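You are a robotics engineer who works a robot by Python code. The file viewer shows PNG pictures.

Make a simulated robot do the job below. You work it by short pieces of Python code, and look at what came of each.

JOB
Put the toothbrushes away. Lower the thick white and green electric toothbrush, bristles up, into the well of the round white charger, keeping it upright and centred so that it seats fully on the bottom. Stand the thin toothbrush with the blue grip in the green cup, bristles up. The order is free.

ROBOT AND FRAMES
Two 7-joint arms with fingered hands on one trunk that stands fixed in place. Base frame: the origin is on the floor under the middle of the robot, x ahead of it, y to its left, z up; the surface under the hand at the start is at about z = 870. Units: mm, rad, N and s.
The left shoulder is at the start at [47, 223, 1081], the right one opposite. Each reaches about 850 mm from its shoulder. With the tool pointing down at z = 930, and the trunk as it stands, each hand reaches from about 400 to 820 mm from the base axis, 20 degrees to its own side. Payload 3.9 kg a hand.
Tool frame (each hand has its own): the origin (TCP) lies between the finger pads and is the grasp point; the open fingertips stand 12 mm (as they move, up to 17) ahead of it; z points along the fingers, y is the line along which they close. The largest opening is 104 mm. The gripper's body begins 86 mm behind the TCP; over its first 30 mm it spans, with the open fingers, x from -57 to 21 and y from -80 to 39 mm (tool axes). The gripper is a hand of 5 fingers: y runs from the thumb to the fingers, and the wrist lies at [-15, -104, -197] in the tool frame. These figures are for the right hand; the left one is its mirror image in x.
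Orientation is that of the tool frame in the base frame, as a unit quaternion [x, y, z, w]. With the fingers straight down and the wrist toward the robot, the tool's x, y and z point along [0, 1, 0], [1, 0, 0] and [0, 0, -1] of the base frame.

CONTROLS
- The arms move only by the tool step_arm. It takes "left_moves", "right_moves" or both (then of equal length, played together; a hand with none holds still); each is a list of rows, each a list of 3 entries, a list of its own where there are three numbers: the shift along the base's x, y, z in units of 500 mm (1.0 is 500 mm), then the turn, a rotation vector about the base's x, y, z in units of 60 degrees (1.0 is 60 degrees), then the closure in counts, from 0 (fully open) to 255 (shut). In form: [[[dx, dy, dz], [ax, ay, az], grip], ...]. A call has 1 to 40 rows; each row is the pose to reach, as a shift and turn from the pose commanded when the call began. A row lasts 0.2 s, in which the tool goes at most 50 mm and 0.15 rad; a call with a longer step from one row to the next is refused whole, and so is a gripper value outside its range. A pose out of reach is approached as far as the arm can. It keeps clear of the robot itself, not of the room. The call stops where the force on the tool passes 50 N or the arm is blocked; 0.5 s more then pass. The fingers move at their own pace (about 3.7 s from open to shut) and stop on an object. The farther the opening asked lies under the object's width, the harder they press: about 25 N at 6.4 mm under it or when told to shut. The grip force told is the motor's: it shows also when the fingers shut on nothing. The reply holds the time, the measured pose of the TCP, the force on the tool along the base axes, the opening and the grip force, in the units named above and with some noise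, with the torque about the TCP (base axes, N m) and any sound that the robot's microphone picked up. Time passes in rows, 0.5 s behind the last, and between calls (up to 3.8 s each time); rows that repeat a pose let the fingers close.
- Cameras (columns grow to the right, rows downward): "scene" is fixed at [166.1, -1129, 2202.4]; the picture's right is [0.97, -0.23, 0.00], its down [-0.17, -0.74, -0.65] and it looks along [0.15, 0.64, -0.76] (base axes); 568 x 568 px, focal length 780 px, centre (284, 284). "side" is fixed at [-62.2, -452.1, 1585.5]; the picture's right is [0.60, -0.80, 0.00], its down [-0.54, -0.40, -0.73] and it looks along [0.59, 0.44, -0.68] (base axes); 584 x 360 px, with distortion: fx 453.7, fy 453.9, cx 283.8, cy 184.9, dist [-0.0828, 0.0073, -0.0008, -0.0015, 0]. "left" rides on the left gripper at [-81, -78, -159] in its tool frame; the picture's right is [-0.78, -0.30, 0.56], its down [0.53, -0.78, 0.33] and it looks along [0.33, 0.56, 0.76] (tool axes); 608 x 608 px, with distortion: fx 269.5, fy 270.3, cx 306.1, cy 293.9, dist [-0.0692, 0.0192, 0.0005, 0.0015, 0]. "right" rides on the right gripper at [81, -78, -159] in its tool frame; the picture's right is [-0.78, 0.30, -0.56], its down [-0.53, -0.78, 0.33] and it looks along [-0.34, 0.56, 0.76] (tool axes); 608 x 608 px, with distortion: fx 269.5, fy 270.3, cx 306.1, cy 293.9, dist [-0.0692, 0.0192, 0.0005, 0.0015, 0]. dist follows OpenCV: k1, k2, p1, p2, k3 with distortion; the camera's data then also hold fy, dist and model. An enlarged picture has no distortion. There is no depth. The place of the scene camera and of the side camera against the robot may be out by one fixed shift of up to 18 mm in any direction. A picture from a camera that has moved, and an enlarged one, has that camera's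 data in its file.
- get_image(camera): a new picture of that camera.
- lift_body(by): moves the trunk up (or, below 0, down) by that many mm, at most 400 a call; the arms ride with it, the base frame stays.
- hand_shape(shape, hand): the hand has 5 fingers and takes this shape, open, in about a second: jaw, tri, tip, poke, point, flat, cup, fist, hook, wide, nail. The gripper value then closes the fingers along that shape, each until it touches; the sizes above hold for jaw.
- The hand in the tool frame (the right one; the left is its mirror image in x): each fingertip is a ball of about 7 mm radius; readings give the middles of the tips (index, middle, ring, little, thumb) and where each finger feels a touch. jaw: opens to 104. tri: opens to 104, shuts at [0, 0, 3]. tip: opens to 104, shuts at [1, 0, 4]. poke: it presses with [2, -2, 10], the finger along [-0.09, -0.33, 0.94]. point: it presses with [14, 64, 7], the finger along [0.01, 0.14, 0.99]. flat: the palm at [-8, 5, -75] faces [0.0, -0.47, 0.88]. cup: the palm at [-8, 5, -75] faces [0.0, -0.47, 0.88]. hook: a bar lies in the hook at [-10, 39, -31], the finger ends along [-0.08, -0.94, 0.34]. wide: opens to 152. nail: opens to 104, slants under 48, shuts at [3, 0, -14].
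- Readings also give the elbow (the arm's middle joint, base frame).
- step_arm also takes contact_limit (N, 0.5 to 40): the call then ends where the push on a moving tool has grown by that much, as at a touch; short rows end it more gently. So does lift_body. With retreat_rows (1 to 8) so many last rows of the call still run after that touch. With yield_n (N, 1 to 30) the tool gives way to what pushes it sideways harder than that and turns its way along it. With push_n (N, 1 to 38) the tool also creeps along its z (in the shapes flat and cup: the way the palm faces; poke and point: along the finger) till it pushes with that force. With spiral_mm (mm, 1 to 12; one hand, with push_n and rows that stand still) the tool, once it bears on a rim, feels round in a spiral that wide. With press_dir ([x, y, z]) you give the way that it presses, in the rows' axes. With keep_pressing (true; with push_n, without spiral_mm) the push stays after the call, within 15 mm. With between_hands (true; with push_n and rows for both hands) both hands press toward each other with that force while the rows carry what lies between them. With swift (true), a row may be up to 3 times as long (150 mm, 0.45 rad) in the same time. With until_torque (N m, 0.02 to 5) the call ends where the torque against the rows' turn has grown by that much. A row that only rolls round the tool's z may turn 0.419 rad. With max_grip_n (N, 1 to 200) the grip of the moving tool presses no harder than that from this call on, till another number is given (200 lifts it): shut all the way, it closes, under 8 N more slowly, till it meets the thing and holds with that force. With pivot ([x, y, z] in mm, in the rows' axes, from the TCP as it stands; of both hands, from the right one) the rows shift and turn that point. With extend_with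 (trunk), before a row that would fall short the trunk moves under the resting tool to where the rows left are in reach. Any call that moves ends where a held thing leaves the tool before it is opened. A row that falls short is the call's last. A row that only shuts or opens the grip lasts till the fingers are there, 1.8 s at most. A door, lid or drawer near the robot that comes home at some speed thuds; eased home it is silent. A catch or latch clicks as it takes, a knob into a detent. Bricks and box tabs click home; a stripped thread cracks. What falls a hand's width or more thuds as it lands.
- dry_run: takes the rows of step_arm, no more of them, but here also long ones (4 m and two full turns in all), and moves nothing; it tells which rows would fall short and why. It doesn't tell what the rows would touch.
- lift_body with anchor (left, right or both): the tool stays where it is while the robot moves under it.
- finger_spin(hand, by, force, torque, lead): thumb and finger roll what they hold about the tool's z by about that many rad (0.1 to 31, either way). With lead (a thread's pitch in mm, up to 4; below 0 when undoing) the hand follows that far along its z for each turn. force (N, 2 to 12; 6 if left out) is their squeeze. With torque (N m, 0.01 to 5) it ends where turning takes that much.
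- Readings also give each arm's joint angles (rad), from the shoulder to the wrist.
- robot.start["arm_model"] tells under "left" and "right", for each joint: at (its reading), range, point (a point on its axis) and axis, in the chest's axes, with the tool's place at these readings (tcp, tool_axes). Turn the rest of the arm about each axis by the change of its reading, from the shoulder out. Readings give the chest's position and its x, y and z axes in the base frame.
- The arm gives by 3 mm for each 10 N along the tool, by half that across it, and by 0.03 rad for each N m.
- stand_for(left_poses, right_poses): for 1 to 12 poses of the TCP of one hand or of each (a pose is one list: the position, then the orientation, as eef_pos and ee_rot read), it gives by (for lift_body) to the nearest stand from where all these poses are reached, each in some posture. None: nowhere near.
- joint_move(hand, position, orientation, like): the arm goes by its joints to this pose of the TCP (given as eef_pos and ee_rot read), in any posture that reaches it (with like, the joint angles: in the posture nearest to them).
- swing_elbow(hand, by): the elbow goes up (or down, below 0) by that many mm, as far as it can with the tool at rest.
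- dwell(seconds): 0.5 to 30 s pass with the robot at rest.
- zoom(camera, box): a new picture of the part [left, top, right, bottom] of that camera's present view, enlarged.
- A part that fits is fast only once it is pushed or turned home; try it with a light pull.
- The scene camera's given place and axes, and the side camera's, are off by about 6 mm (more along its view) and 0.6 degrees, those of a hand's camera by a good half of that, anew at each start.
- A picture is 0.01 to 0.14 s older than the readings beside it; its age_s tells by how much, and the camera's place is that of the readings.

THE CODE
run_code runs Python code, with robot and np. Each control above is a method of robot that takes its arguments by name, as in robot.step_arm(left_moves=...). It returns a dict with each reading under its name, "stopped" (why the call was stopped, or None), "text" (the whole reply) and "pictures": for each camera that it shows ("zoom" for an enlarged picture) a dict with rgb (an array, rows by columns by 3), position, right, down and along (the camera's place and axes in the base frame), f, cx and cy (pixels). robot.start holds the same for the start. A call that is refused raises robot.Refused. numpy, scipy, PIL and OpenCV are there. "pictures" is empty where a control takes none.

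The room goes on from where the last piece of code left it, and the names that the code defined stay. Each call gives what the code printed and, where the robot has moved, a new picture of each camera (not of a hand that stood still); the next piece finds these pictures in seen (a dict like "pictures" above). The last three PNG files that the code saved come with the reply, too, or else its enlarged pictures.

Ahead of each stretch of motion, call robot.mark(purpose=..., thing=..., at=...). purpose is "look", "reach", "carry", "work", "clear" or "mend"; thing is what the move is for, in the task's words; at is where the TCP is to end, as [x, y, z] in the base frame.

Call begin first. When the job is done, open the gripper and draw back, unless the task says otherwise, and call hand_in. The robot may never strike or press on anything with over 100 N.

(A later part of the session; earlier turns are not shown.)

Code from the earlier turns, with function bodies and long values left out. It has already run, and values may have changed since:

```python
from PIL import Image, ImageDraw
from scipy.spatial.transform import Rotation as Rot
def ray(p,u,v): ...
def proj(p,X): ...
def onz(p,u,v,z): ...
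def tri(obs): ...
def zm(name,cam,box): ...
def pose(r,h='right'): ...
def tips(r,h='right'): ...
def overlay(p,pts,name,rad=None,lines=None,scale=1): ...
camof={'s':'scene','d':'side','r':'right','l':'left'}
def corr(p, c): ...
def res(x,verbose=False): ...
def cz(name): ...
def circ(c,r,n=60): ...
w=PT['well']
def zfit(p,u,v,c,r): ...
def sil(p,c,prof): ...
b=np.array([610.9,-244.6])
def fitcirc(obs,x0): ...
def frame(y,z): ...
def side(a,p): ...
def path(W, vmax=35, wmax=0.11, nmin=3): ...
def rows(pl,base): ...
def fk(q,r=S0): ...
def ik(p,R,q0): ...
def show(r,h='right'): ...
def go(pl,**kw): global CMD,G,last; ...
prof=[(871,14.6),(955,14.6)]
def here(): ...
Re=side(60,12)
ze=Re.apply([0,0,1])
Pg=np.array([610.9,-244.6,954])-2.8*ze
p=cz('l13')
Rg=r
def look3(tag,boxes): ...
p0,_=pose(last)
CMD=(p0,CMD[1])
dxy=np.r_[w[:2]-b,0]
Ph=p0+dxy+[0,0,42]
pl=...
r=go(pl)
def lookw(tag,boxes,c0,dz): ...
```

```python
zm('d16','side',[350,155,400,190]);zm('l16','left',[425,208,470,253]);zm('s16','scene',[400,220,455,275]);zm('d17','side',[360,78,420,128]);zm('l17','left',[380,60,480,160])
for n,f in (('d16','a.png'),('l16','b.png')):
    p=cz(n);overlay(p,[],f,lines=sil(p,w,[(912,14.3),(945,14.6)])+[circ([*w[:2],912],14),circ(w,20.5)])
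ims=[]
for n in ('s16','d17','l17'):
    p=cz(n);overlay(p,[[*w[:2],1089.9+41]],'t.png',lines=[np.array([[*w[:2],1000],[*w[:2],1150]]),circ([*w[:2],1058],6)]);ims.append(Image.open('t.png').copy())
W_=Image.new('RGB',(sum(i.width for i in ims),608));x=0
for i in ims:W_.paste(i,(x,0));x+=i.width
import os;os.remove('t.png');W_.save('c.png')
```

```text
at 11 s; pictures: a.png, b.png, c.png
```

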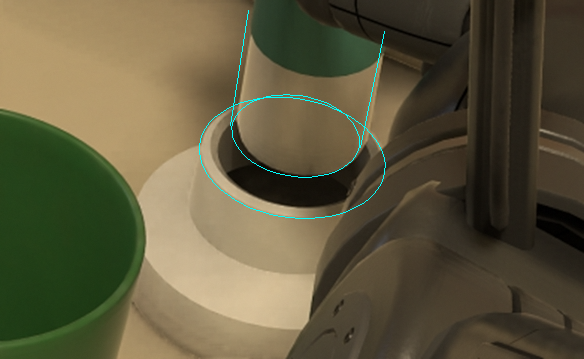

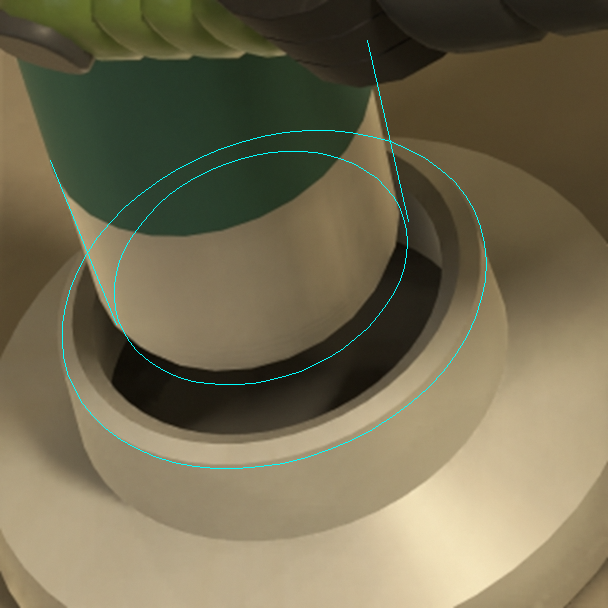

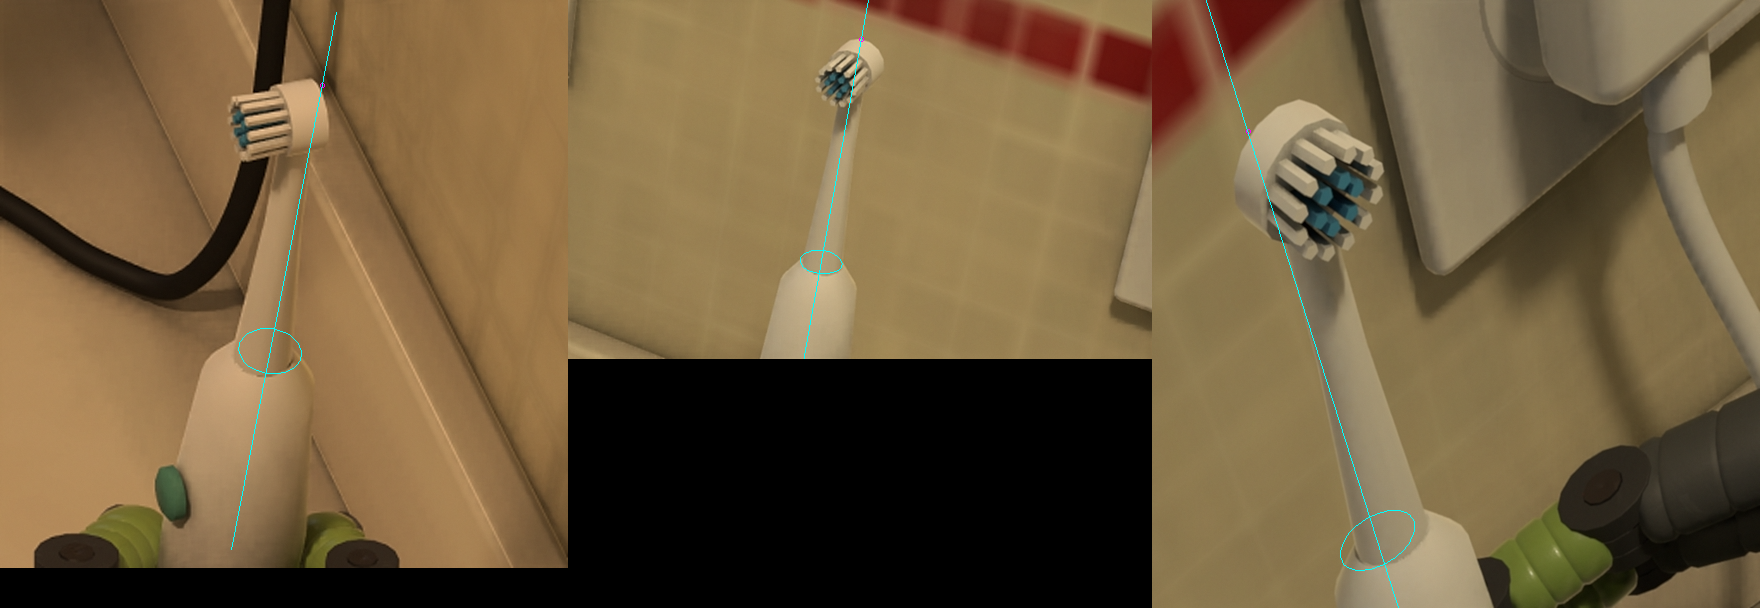

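```python
hd=tri([(cz('s16'),298,86),(cz('d17'),862-568,43),(cz('l17'),1280-1152,118)]);print(hd)
p0,_=pose(last);CMD=(p0,CMD[1])
foot=np.array([w[0]+0.7,w[1]+0.2,912])
ax=hd[0]-foot;ax/=np.linalg.norm(ax);dR=Rot.from_rotvec(np.cross(ax,[0,0,1]));print(np.degrees(dR.as_rotvec()))
f1=np.array([w[0],w[1],909])
p1=f1+dR.apply(p0-foot);Re2=dR*CMD[1]
pl=[(p1,Re2,255)]+[(p1-[0,0,d],Re2,255) for d in (4,8,12,15,17,18.5,20,21.5,23,24.5)]
d=robot.dry_run(right_moves=rows(pl,CMD));print(d['text'])
if 'every row is in reach' in d['text']:
    robot.mark(purpose='carry',thing='electric toothbrush',at=(p1-[0,0,20]).round(1).tolist())
    r=go(pl,contact_limit=3)
    dz=pose(r)[0][2]-pose(Rg)[0][2];print('dz',dz)
    lookw('18',{'l':[418,195,488,265],'d':[345,135,410,195],'s':[390,245,465,320]},w,dz)
```

```text
(array([ 679.25 , -161.473, 1133.355]), array([0.554, 0.559, 0.402]))
[-0.615  1.697  0.   ]
every row is in reach
right fingertips at the last pose, as now bent (base frame): [[703.0, -164.0, 976.0], [701.0, -168.0, 958.0], [647.0, -218.0, 959.0], [642.0, -225.0, 949.0], [669.0, -148.0, 968.0]]
stopped: None t 14.0
   right_eef_pos [685.4, -161.8, 968.2]
   right_ee_rot [0.685, 0.385, 0.533, -0.313]
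   right_contact_force [0.2, -0.7, -0.8]
   right_wrist_torque [0.02, -0.04, 0.03]
   right_grip_width 20.7
   right_grip_force 14.8
   right_shape tri
   right_fingertips [[10.3, 15.8, 4.2], [-9.0, 16.1, 4.4], [-25.7, -4.6, -65.1], [-36.7, -5.3, -70.7], [0.6, -20.5, 3.4]]
   right_touch [[8.5, 12.2, 3.4], [-8.2, 11.8, 2.9], None, None, [0.5, -15.3, 2.4]]
   right_joint angles [-0.955, 2.522, 0.541, 1.648, 2.531, 0.557, 1.051]
   right_elbow [295.2, -407.0, 1194.6]
   right joints allow a turn about the tool's z of [0.349, -0.698]
   chest position [9.7, -0.8, 1085.4]
   err [-1.353  0.311  0.877] [-0.005  0.001 -0.008]
dz 14.400000000000091
at 14 s; pictures: scene, right, side, a.png, b.png, c.png
```

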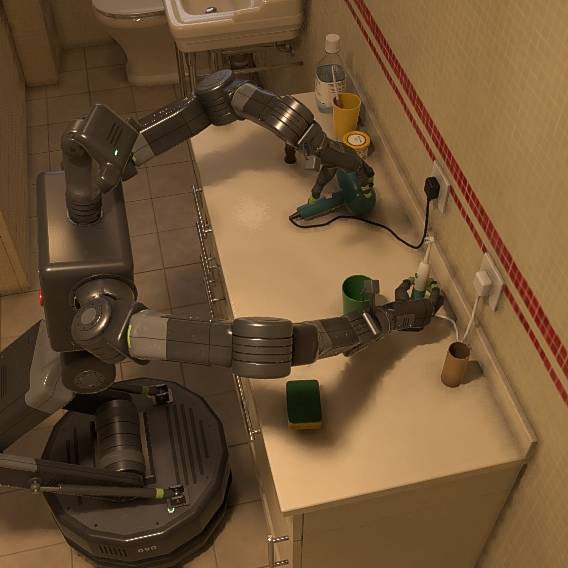

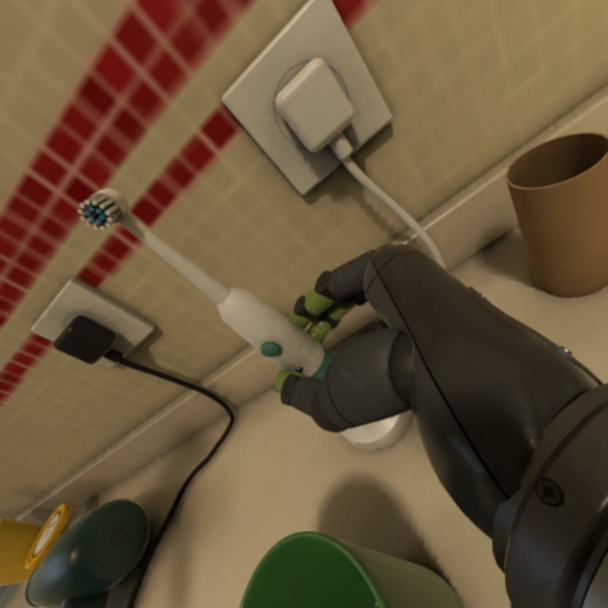

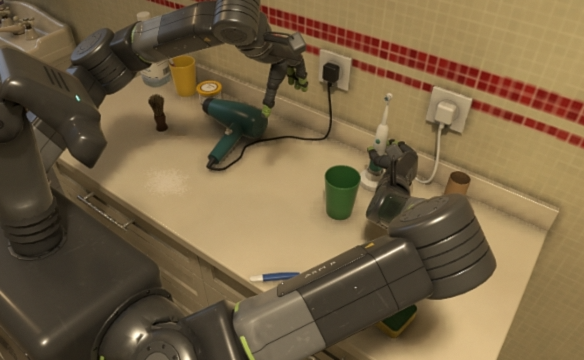

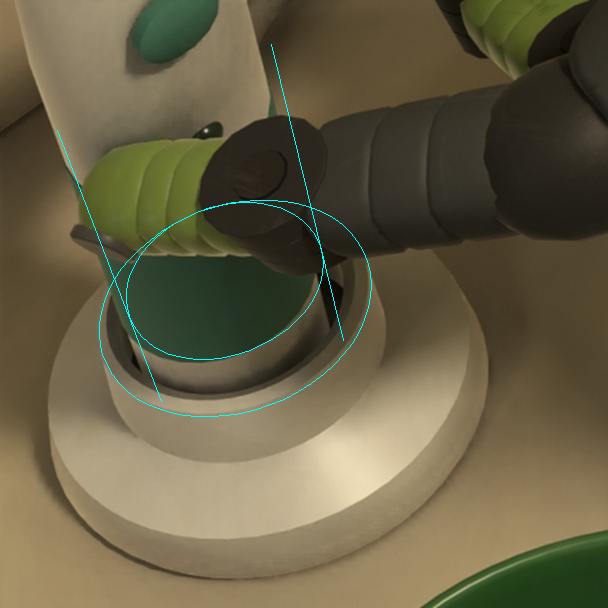

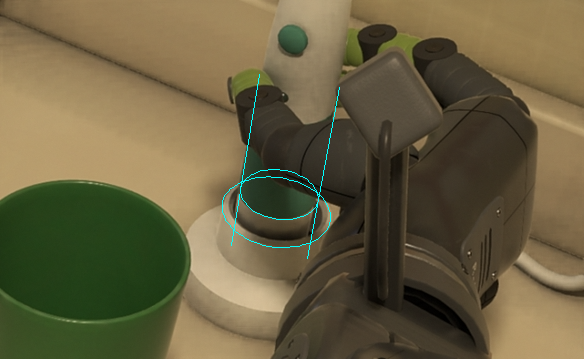

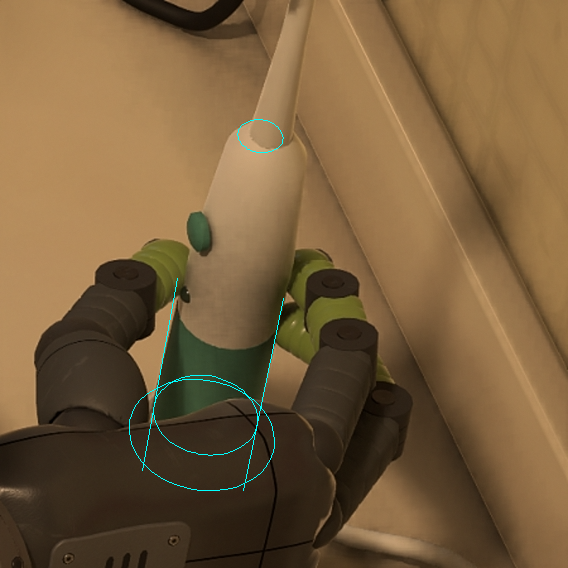

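```python
r=robot.dwell(seconds=0.8);last=r;show(r)
def strip(names,f,fn):
    ims=[]
    for n in names:
        fn(cz(n),'t.png');ims.append(Image.open('t.png').copy())
    W_=Image.new('RGB',(sum(i.width for i in ims),608));x=0
    for i in ims:W_.paste(i,(x,0));x+=i.width
    os.remove('t.png');W_.save(f)
zm('d19','side',[350,155,400,190]);zm('l19','left',[425,208,470,253]);zm('s20','scene',[400,228,455,283]);zm('d20','side',[360,88,420,138]);zm('l20','left',[380,80,480,180])
strip(['d19','l19'],'a.png',lambda p,f:overlay(p,[],f,lines=[circ([*w[:2],914.4],14.6),circ(w,20.5)]))
strip(['s20','d20','l20'],'b.png',lambda p,f:overlay(p,[[*w[:2],1089.9+14.4]],f,lines=[np.array([[*w[:2],1000],[*w[:2],1150]]),circ([*w[:2],1017+14.4],6)]))
```

```text
stopped: None t 14.8
   right_eef_pos [685.3, -162.0, 968.4]
   right_ee_rot [0.685, 0.385, 0.533, -0.313]
   right_contact_force [0.6, 0.1, -2.4]
   right_mean force [0.01, -0.1, -1.49]
   right_wrist_torque [0.01, 0.0, 0.02]
   right_grip_width 20.3
   right_grip_force 13.8
   right_shape tri
   right_fingertips [[10.3, 15.8, 4.2], [-9.0, 16.1, 4.4], [-25.7, -4.6, -65.1], [-36.7, -5.3, -70.7], [0.6, -21.0, 2.8]]
   right_touch [[8.2, 12.5, 2.7], [-9.4, 11.5, 2.7], None, None, [0.2, -15.9, 1.9]]
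   right_joint angles [-0.955, 2.522, 0.541, 1.648, 2.531, 0.557, 1.051]
   right_elbow [295.2, -407.0, 1194.6]
   chest position [9.6, -0.8, 1085.4]
at 15 s; pictures: scene, side, a.png, b.png
```

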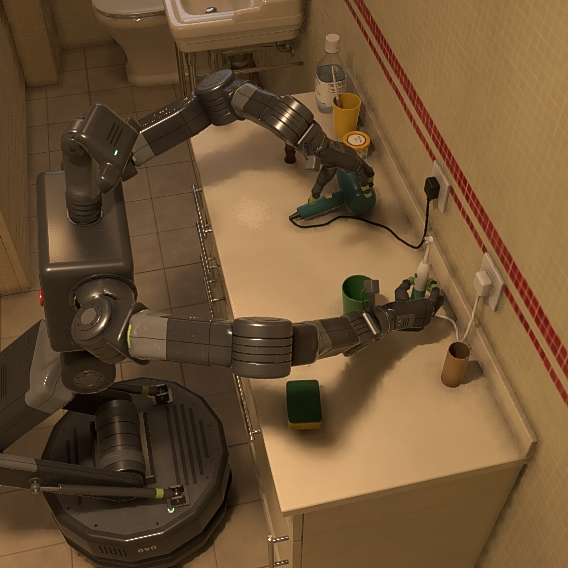

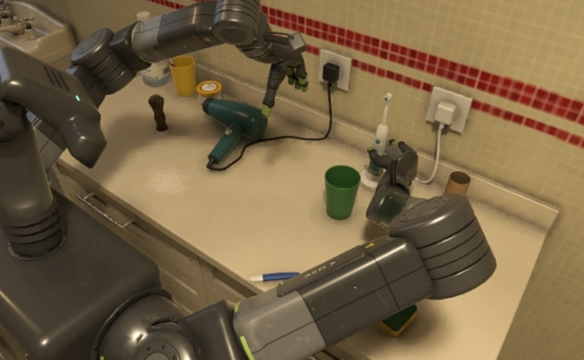

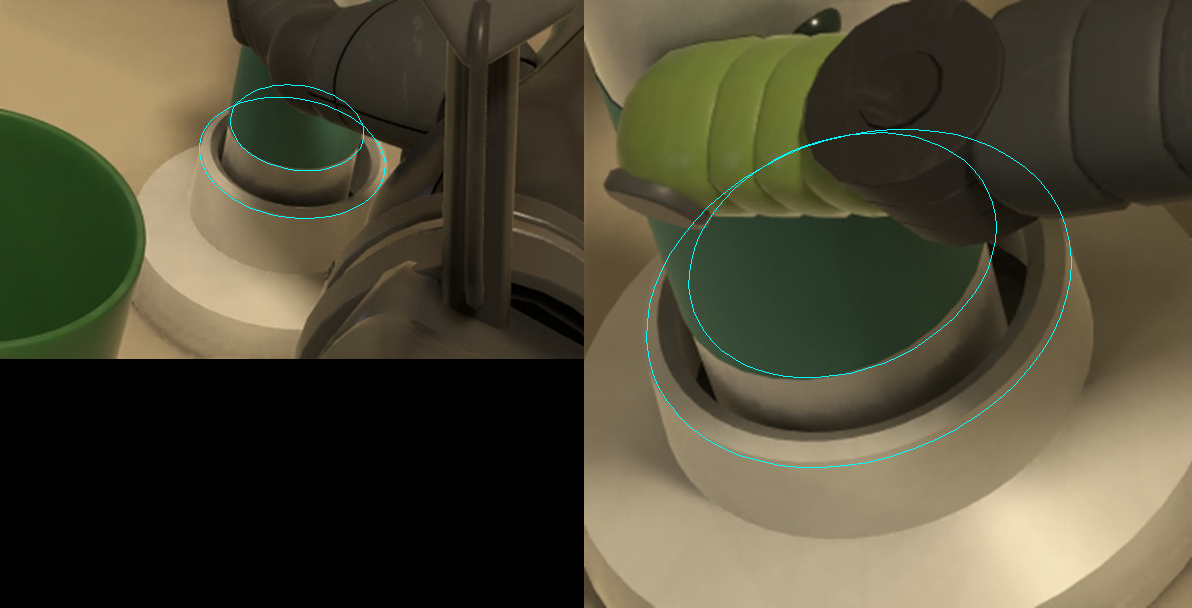

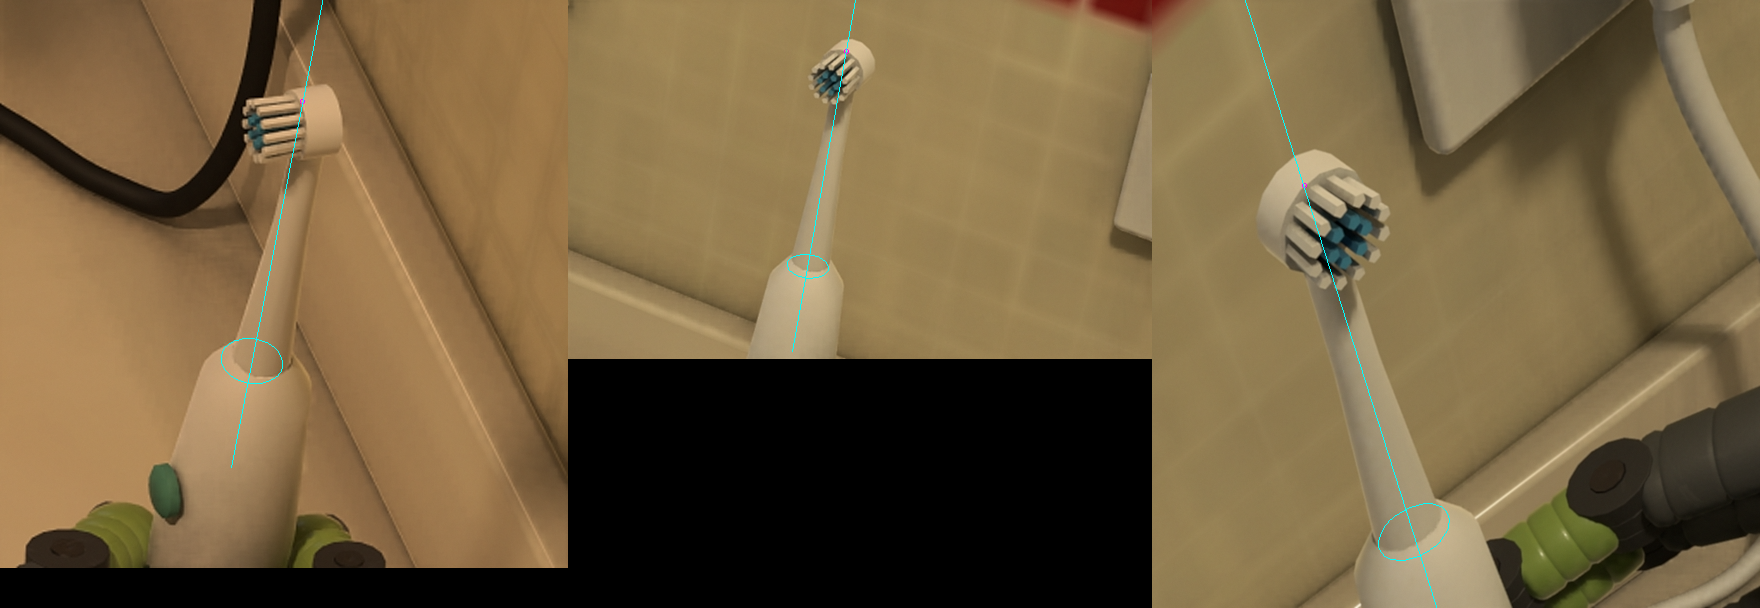

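```python
p0,_=pose(last);CMD=(p0,CMD[1])
Re3=Rot.from_rotvec(np.radians([-0.3,-0.8,0]))*CMD[1]
pl=[(p0+[-0.3,0,-d],Re3,255) for d in np.arange(1.2,12.1,1.2)]
robot.mark(purpose='carry',thing='electric toothbrush',at=(p0-[0,0,5]).round(1).tolist())
r=go(pl,contact_limit=3)
dz=pose(r)[0][2]-pose(Rg)[0][2];print('dz',dz)
def chk(dz):
    zm('d19','side',[350,155,400,190]);zm('l19','left',[425,208,470,253]);zm('s20','scene',[400,228,455,283]);zm('d20','side',[360,88,420,138]);zm('l20','left',[380,80,480,180])
    strip(['d19','l19'],'a.png',lambda p,f:overlay(p,[],f,lines=[circ([*w[:2],900+dz],14.6),circ(w,20.5)]))
    strip(['s20','d20','l20'],'b.png',lambda p,f:overlay(p,[[*w[:2],1089.9+dz]],f,lines=[np.array([[*w[:2],1000],[*w[:2],1150]]),circ([*w[:2],1017+dz],6)]))
chk(dz)
```

```text
stopped: stopped in row 7 (right hand): the force on the tool changed by as much as was asked; the commanded pose now lies on the row's line, as far along as the tool got t 16.6
   right_eef_pos [686.7, -161.5, 965.0]
   right_ee_rot [0.683, 0.388, 0.535, -0.312]
   right_contact_force [-0.2, -0.7, -0.3]
   right_wrist_torque [0.0, -0.03, 0.01]
   right_grip_width 20.3
   right_grip_force 14.2
   right_shape tri
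   right_fingertips [[10.3, 15.8, 4.2], [-9.0, 16.1, 4.4], [-25.7, -4.6, -65.1], [-36.7, -5.3, -70.7], [0.6, -21.0, 2.8]]
   right_touch [[7.8, 11.7, 3.2], [-8.9, 11.2, 3.1], None, None, [0.7, -15.6, 1.7]]
   right_joint angles [-0.967, 2.524, 0.543, 1.646, 2.524, 0.571, 1.049]
   right_elbow [298.3, -405.9, 1189.8]
   right joints allow a turn about the tool's z of [0.349, -0.698]
   chest position [9.4, -0.7, 1085.4]
   stopped in row 7 (right hand) the force on the tool changed by as much as was asked; the commanded pose now lies on the row's line, as far along as the tool got
   err [1.7 0.5 8.6] [-0.001  0.007 -0.005]
dz 11.200000000000045
at 17 s; pictures: scene, right, side, a.png, b.png
```

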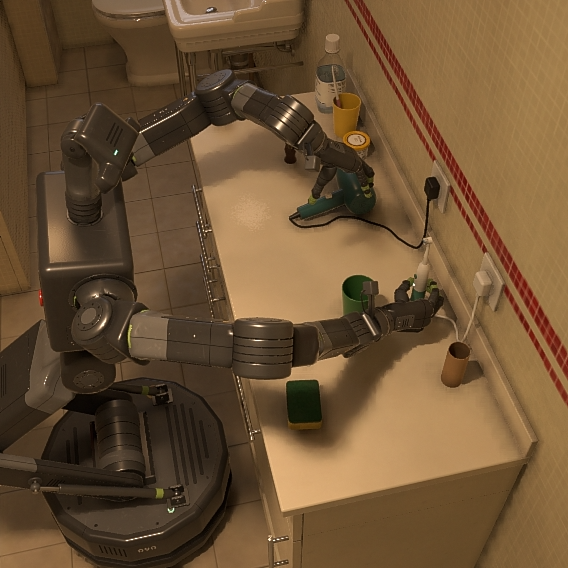

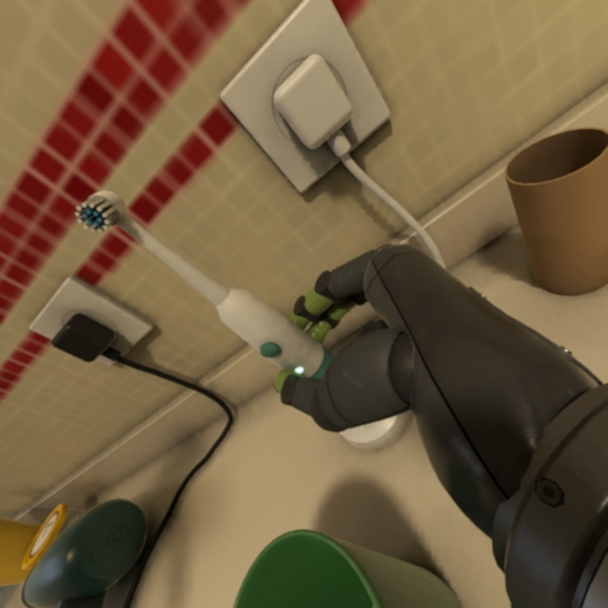

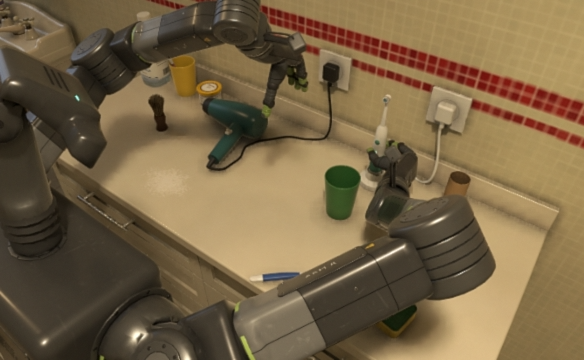

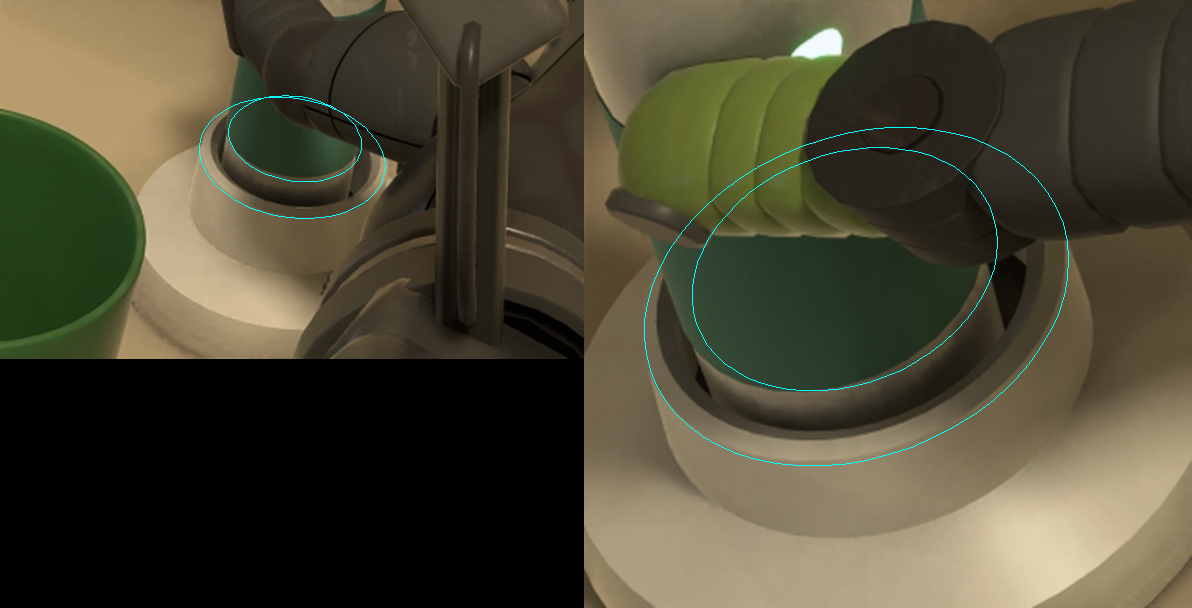

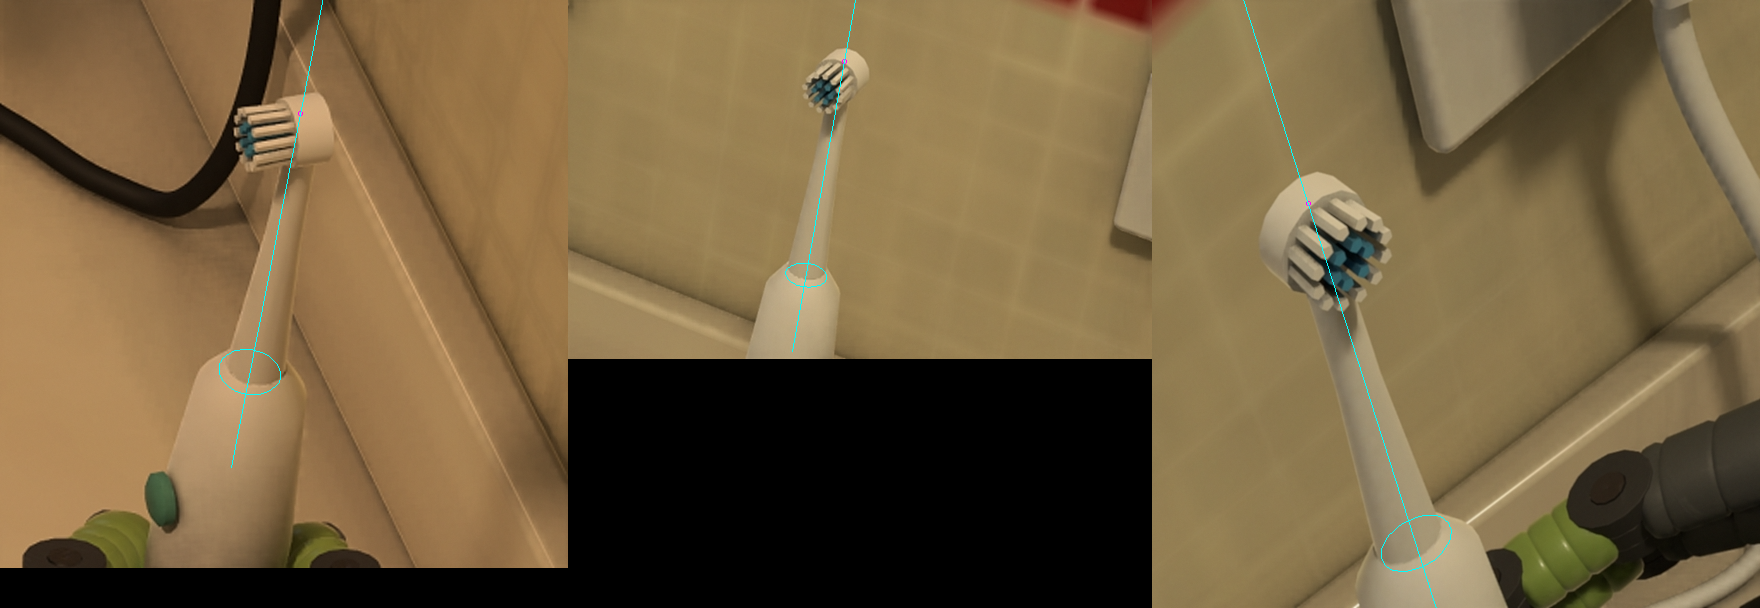

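```python
tail=np.array([301.3,-104.0,875]);htip=np.array([428.3,-245.3,875]);dd=(htip-tail)/np.linalg.norm(htip-tail)
p=cz('r10')
for (u1,v1),(u2,v2) in (((216,263),(232,331)),((400,226),(413,284)),((580,188),(592,240)),((0,298),(25,391))):
    A,B=onz(p,u1,v1,875),onz(p,u2,v2,875);m=(A+B)/2-tail;print('s',m@dd,'lat',np.cross(dd,m)[2],'w',np.linalg.norm(A-B))
yy=np.cross([0,0,1],dd);Rp=frame(yy,[0,0,-1]);print(dd,Rp.as_matrix())
Pp=tail+110*dd
CMD=pose(last);p0,R0=CMD;z0=R0.apply([0,0,1])
from scipy.spatial.transform import Slerp
sl=lambda A,B,t:Slerp([0,1],Rot.concatenate([A,B]))(t)
Phov=np.r_[Pp[:2],965]
plA=path([(p0,R0,120),(p0-50*z0+[0,0,12],R0,100),(np.array([560,-240,1040]),sl(R0,Rp,.4),60),(np.array([420,-205,1010]),sl(R0,Rp,.9),20),(Phov,Rp,0)],vmax=34)
q=np.array(last['right_joint angles'])
for p,R,g in plA:
    q,e=ik(p,R,q);J=fk(q)[2];print(p.round(),q.round(2),round(e,1),'elb',J[3].round(),'wr',J[5].round())
qp,e=ik(np.r_[Pp[:2],865],Rp,q);print(qp,e)
C=np.array([557.2,-143.8])
for yaw in (-20,0,20,40):
    Rc=Rot.from_rotvec([0,0,np.radians(yaw)])*Rot.from_rotvec(-yy*np.radians(70))*Rp
    zc=Rc.apply([0,0,1]);h=zc[:2]/np.linalg.norm(zc[:2]);Pc=np.r_[C+22*h,979]+14*zc
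    seq=[(np.r_[Pp[:2],865],Rp,200),(np.r_[Pp[:2],930],Rp,200),(np.array([450,-175,1040]),sl(Rp,Rc,.5),200),(Pc+[0,0,115],Rc,200),(Pc,Rc,200)]
    print('yaw',yaw,Rc.apply([1,0,0]),robot.dry_run(right_moves=rows(plA+seq,CMD))['text'].split('\n')[0])
    q=qp
    for p,R,g in seq:
        q,e=ik(p,R,q);J=fk(q)[2];print('   ',p.round(),q.round(2),round(e,1),'elb',J[3].round(),'wr',J[5].round(),'cam',(p+R.apply([81,-78,-159])).round())
```

```text
s 95.05893513567203 lat 0.7171955838911117 w 10.497751897586932
s 114.59743193292674 lat 0.7106743024995765 w 9.325241686107548
s 135.62075338448955 lat 0.6553758691810998 w 8.75992358776919
s 74.44441363184734 lat 0.8918529241375381 w 13.814324459355708
[ 0.668 -0.744  0.   ] [[-0.668  0.744  0.   ]
 [ 0.744  0.668  0.   ]
 [ 0.     0.    -1.   ]]
[ 682. -172.  970.] [-0.96  2.49  0.54  1.64  2.49  0.55  1.06] 0.0 elb [ 291. -414. 1190.] wr [ 493. -288. 1003.]
[ 672. -191.  980.] [-0.92  2.42  0.53  1.68  2.45  0.52  1.07] 0.0 elb [ 274. -431. 1193.] wr [ 483. -307. 1013.]
[ 657. -207.  992.] [-0.85  2.36  0.51  1.73  2.41  0.48  1.06] 0.0 elb [ 255. -448. 1199.] wr [ 470. -324. 1025.]
[ 643. -216. 1003.] [-0.79  2.3   0.48  1.77  2.36  0.42  1.04] 0.0 elb [ 236. -461. 1205.] wr [ 458. -337. 1040.]
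[ 628. -224. 1013.] [-0.72  2.24  0.48  1.8   2.27  0.33  1.02] 0.0 elb [ 216. -475. 1206.] wr [ 449. -351. 1057.]
[ 613. -230. 1023.] [-0.68  2.16  0.52  1.81  2.15  0.19  1.  ] 0.0 elb [ 196. -490. 1200.] wr [ 442. -365. 1076.]
[ 598. -235. 1031.] [-0.71  2.05  0.67  1.82  2.07 -0.01  0.91] 0.1 elb [ 177. -509. 1177.] wr [ 437. -376. 1096.]
[ 583. -238. 1036.] [-0.75  1.98  0.81  1.81  2.1  -0.19  0.73] 0.1 elb [ 165. -518. 1162.] wr [ 433. -384. 1116.]
[ 567. -240. 1040.] [-0.74  1.95  0.87  1.82  2.12 -0.32  0.59] 0.0 elb [ 158. -522. 1158.] wr [ 428. -388. 1133.]
[ 552. -240. 1040.] [-0.72  1.93  0.89  1.83  2.12 -0.43  0.49] 0.0 elb [ 153. -524. 1158.] wr [ 423. -388. 1148.]
[ 536. -238. 1039.] [-0.69  1.93  0.9   1.85  2.1  -0.51  0.42] 0.0 elb [ 149. -525. 1160.] wr [ 418. -385. 1160.]
[ 521. -236. 1037.] [-0.66  1.92  0.91  1.87  2.08 -0.59  0.37] 0.0 elb [ 146. -525. 1163.] wr [ 411. -378. 1170.]
[ 505. -232. 1035.] [-0.63  1.92  0.91  1.91  2.05 -0.65  0.34] 0.0 elb [ 143. -525. 1166.] wr [ 403. -370. 1179.]
[ 489. -228. 1031.] [-0.6   1.93  0.9   1.95  2.01 -0.7   0.31] 0.0 elb [ 141. -525. 1169.] wr [ 394. -359. 1186.]
[ 473. -222. 1027.] [-0.57  1.93  0.9   1.99  1.98 -0.75  0.3 ] 0.0 elb [ 139. -524. 1173.] wr [ 384. -347. 1191.]
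[ 456. -217. 1022.] [-0.54  1.93  0.9   2.05  1.94 -0.79  0.29] 0.0 elb [ 137. -524. 1176.] wr [ 373. -334. 1194.]
[ 438. -211. 1016.] [-0.52  1.94  0.89  2.11  1.9  -0.83  0.3 ] 0.0 elb [ 136. -523. 1180.] wr [ 359. -319. 1196.]
[ 419. -205. 1010.] [-0.49  1.94  0.89  2.17  1.86 -0.86  0.31] 0.0 elb [ 134. -522. 1183.] wr [ 345. -305. 1195.]
[ 398. -196.  991.] [-0.48  1.95  0.87  2.26  1.79 -0.87  0.35] 0.0 elb [ 135. -521. 1185.] wr [ 327. -287. 1183.]
[ 382. -189.  974.] [-0.49  1.96  0.85  2.33  1.71 -0.86  0.39] 0.0 elb [ 138. -520. 1187.] wr [ 314. -274. 1169.]
[ 375. -186.  965.] [-0.5   1.97  0.84  2.37  1.67 -0.85  0.42] 0.0 elb [ 141. -519. 1189.] wr [ 307. -267. 1162.]
[-0.796  1.971  0.761  2.405  1.206 -0.69   0.625] 0.03853196618506097
yaw -20 [-0.128  0.317 -0.94 ] right hand would fall short: row 25, 26 (row 25: joint 2 at its end (1 is at the shoulder); short by 64.0 mm and 0.349 rad; another posture of the arm reaches the last pose; with extend_with the robot looks for a place from which the rows are in reach)
    [ 375. -186.  865.] [-0.8   1.97  0.76  2.41  1.21 -0.69  0.63] 0.0 elb [ 167. -519. 1154.] wr [ 307. -267. 1062.] cam [ 263. -178. 1024.]
    [ 375. -186.  930.] [-0.64  1.95  0.86  2.39  1.51 -0.82  0.48] 0.0 elb [ 149. -522. 1170.] wr [ 307. -267. 1127.] cam [ 263. -178. 1089.]
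    [ 450 -175 1040] [-0.45  2.49  0.97  2.24  1.38 -1.19  0.77] 0.0 elb [ 204. -407. 1303.] wr [ 316. -140. 1216.] cam [ 304.  -80. 1128.]
    [ 570. -176. 1089.] [-1.13  2.55  1.51  2.    0.57 -1.81  0.32] 33.0 elb [ 316. -390. 1167.] wr [ 388.  -96. 1172.] cam [ 432.  -41. 1067.]
    [ 570. -176.  974.] [-1.13  2.55  1.2   2.06  0.51 -1.69  0.61] 40.5 elb [ 317. -392. 1161.] wr [ 387. -109. 1077.] cam [432. -41. 952.]
yaw 0 [-0.229  0.254 -0.94 ] every row is in reach
    [ 375. -186.  865.] [-0.8   1.97  0.76  2.41  1.21 -0.69  0.63] 0.0 elb [ 167. -519. 1154.] wr [ 307. -267. 1062.] cam [ 263. -178. 1024.]
    [ 375. -186.  930.] [-0.64  1.95  0.86  2.39  1.51 -0.82  0.48] 0.0 elb [ 149. -522. 1170.] wr [ 307. -267. 1127.] cam [ 263. -178. 1089.]
    [ 450 -175 1040] [-0.46  2.36  0.98  2.3   1.29 -1.08  0.64] 0.0 elb [ 191. -443. 1278.] wr [ 305. -170. 1210.] cam [ 287. -110. 1124.]
    [ 581. -170. 1089.] [-0.91  2.55  1.25  2.03  0.65 -1.44  0.37] 0.2 elb [ 292. -391. 1219.] wr [ 382. -106. 1171.] cam [ 404.  -90. 1067.]
    [ 581. -170.  974.] [-1.13  2.55  1.13  2.08  0.37 -1.47  0.55] 4.9 elb [ 317. -392. 1159.] wr [ 381. -113. 1059.] cam [404. -90. 952.]
yaw 20 [-0.302  0.161 -0.94 ] every row is in reach
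    [ 375. -186.  865.] [-0.8   1.97  0.76  2.41  1.21 -0.69  0.63] 0.0 elb [ 167. -519. 1154.] wr [ 307. -267. 1062.] cam [ 263. -178. 1024.]
    [ 375. -186.  930.] [-0.64  1.95  0.86  2.39  1.51 -0.82  0.48] 0.0 elb [ 149. -522. 1170.] wr [ 307. -267. 1127.] cam [ 263. -178. 1089.]
    [ 450 -175 1040] [-0.48  2.22  0.98  2.34  1.25 -0.95  0.46] 0.0 elb [ 175. -475. 1248.] wr [ 301. -202. 1204.] cam [ 275. -143. 1119.]
    [ 588. -160. 1089.] [-0.68  2.43  0.96  2.1   0.59 -0.91  0.39] 0.0 elb [ 241. -424. 1253.] wr [ 380. -168. 1171.] cam [ 395. -146. 1067.]
    [ 588. -160.  974.] [-0.98  2.44  0.92  2.14  0.2  -1.03  0.59] 0.0 elb [ 284. -423. 1187.] wr [ 380. -168. 1056.] cam [ 395. -146.  952.]
yaw 40 [-0.339  0.048 -0.94 ] every row is in reach
    [ 375. -186.  865.] [-0.8   1.97  0.76  2.41  1.21 -0.69  0.63] 0.0 elb [ 167. -519. 1154.] wr [ 307. -267. 1062.] cam [ 263. -178. 1024.]
    [ 375. -186.  930.] [-0.64  1.95  0.86  2.39  1.51 -0.82  0.48] 0.0 elb [ 149. -522. 1170.] wr [ 307. -267. 1127.] cam [ 263. -178. 1089.]
    [ 450 -175 1040] [-0.49  2.08  0.97  2.34  1.3  -0.79  0.22] 0.0 elb [ 157. -501. 1217.] wr [ 303. -236. 1198.] cam [ 270. -178. 1115.]
    [ 592. -149. 1089.] [-0.77  2.24  1.05  2.04  0.69 -0.47 -0.01] 0.0 elb [ 222. -470. 1208.] wr [ 399. -227. 1171.] cam [ 406. -201. 1067.]
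    [ 592. -149.  974.] [-1.13  2.2   1.1   2.08  0.14 -0.54  0.29] 0.1 elb [ 247. -477. 1136.] wr [ 399. -227. 1056.] cam [ 406. -201.  952.]
at 17 s; pictures: scene, side
```

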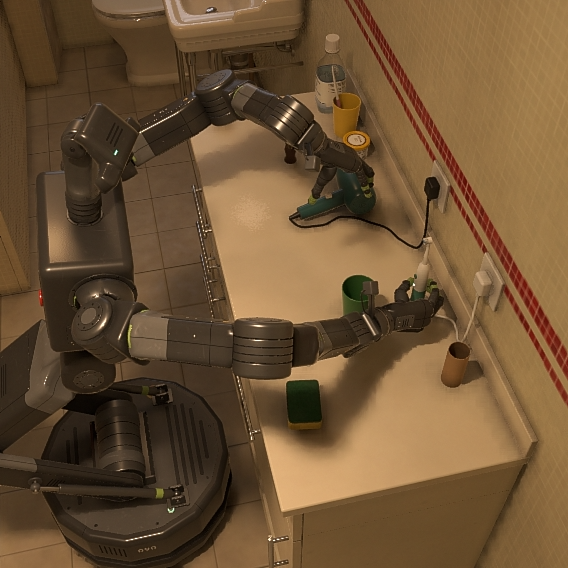

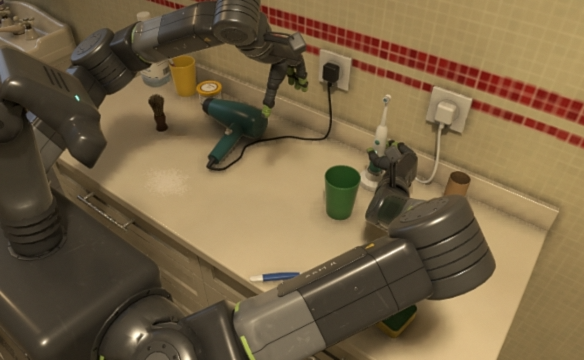

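```python
robot.mark(purpose='clear',thing='electric toothbrush',at=p0.round(1).tolist())
r=go([(*CMD,125)])
print(r['text'][-300:])
if not r['stopped'] and r['right_grip_width']>45:
    robot.mark(purpose='reach',thing='thin toothbrush with the blue grip',at=Phov.round(1).tolist())
    plA=path([(p0,R0,125),(p0-50*z0+[0,0,12],R0,120),(np.array([560,-240,1040]),sl(R0,Rp,.4),80),(np.array([420,-205,1010]),sl(R0,Rp,.9),20),(Phov,Rp,0)],vmax=34)
    r=go(plA)
    chk(11.2)
```

```text
stopped: None t 18.4
   right_eef_pos [684.2, -160.6, 965.1]
   right_ee_rot [0.683, 0.388, 0.535, -0.312]
   right_contact_force [-0.7, 0.4, -0.9]
   right_mean force [0.08, 0.06, 0.2]
   right_wrist_torque [0.01, 0.04, 0.04]
   right_grip_width 53.0
   right_grip_force 0.0
   right_shape tri
   right_fingertips [[8.4, 33.1, 4.0], [-8.9, 33.3, 4.5], [-24.8, -6.8, -55.5], [-36.8, -7.9, -61.7], [-0.1, -35.5, 2.7]]
   right_joint angles [-0.967, 2.524, 0.543, 1.648, 2.524, 0.574, 1.047]
   right_elbow [298.3, -405.9, 1189.8]
   right joints allow a turn about the tool's z of [0.349, -0.698]
   chest position [9.5, -0.8, 1085.4]
   err [-2.5  0.9  0.1] [0. 0. 0.]
, 1.648, 2.524, 0.574, 1.047]
right_elbow: [298.3, -405.9, 1189.8]
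right joints allow a turn about the tool's z of: [0.349, -0.698]
trunk travel left (down, up): [-202.0, 189.0]
chest position: [9.5, -0.8, 1085.4]
chest axes: [[0.9914, 0.0001, -0.1312], [0.0, 1.0, 0.0011], [0.1312, -0.0011, 0.9914]]
stopped: None t 23.7
   right_eef_pos [373.3, -184.0, 964.4]
   right_ee_rot [0.403, 0.915, -0.001, -0.002]
   right_contact_force [0.5, -0.8, 0.1]
   right_wrist_torque [-0.01, 0.02, -0.03]
   right_grip_width 101.9
   right_grip_force 0.0
   right_shape tri
   right_fingertips [[7.8, 58.6, 2.4], [-8.5, 59.1, 3.6], [-24.8, -6.8, -55.5], [-36.8, -7.9, -61.7], [-0.2, -59.4, 1.9]]
   right_joint angles [-0.625, 1.934, 1.002, 2.374, 1.656, -0.925, 0.426]
   right_elbow [145.4, -522.6, 1168.4]
   right joints allow a turn about the tool's z of [1.92, -2.793]
   chest position [8.5, -1.5, 1085.6]
   err [-1.532  1.811 -0.6  ] [-0.     0.004  0.009]
at 24 s; pictures: scene, right, side, a.png, b.png
```

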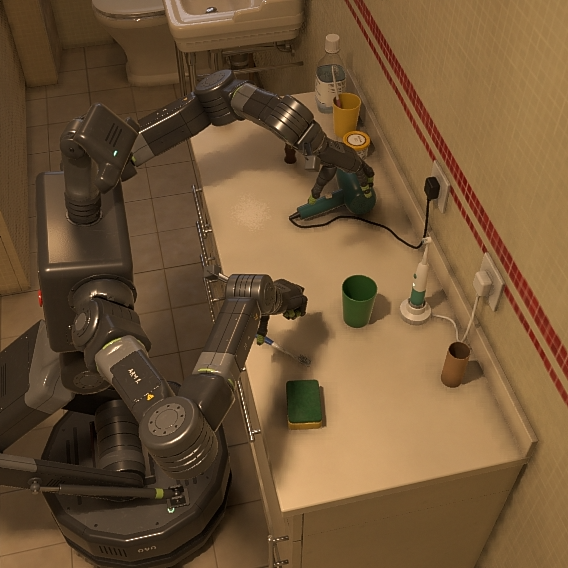

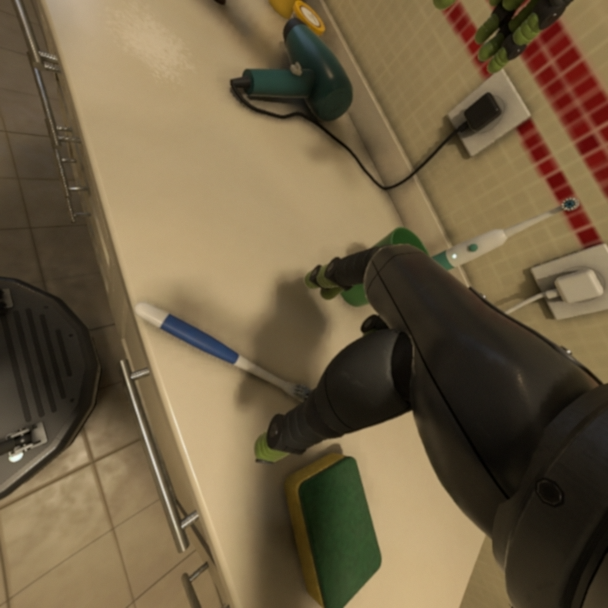

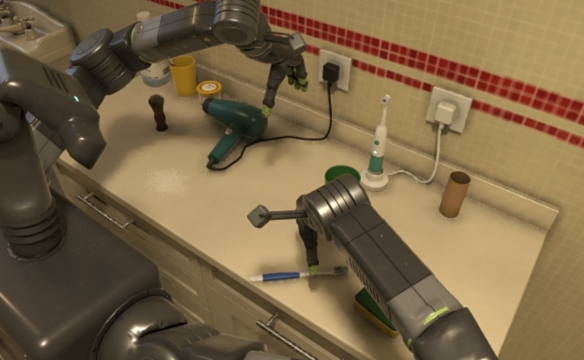

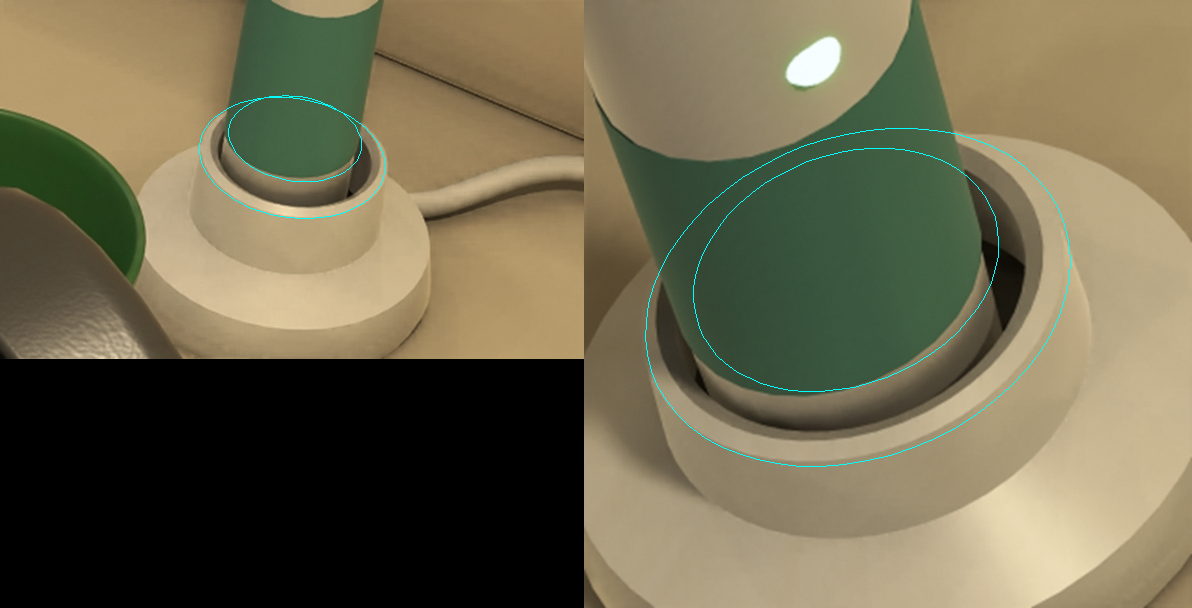

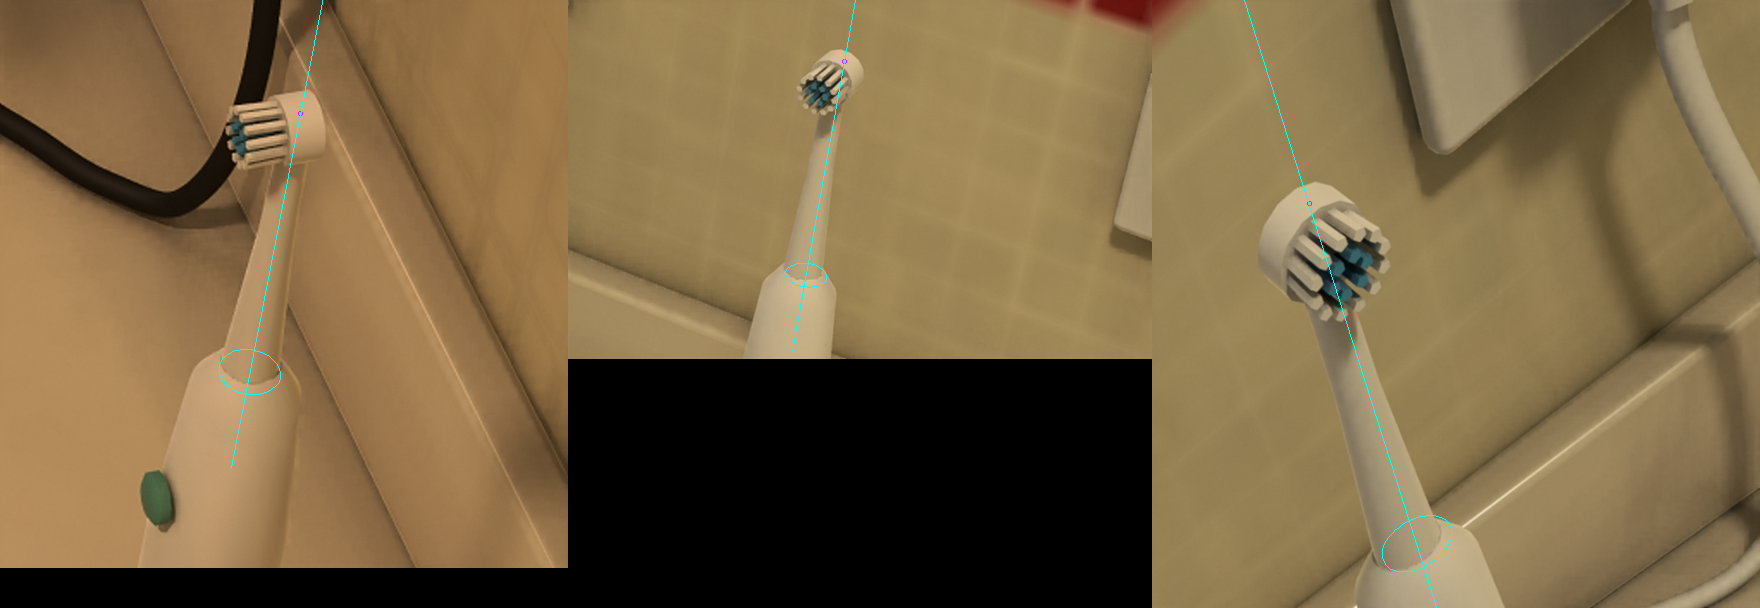

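```python
zm('r21','right',[125,250,325,450]);p=cz('r21')
overlay(p,[tail+s*dd for s in (0,25,95,110,190)],'a.png',lines=[np.array([tail,htip])])
zm('r22','right',[215,325,305,415]);p=cz('r22')
overlay(p,[tail+s*dd for s in (0,25,95,110,190)],'b.png',lines=[np.array([tail,htip])])
```

```text
at 24 s; pictures: a.png, b.png
```

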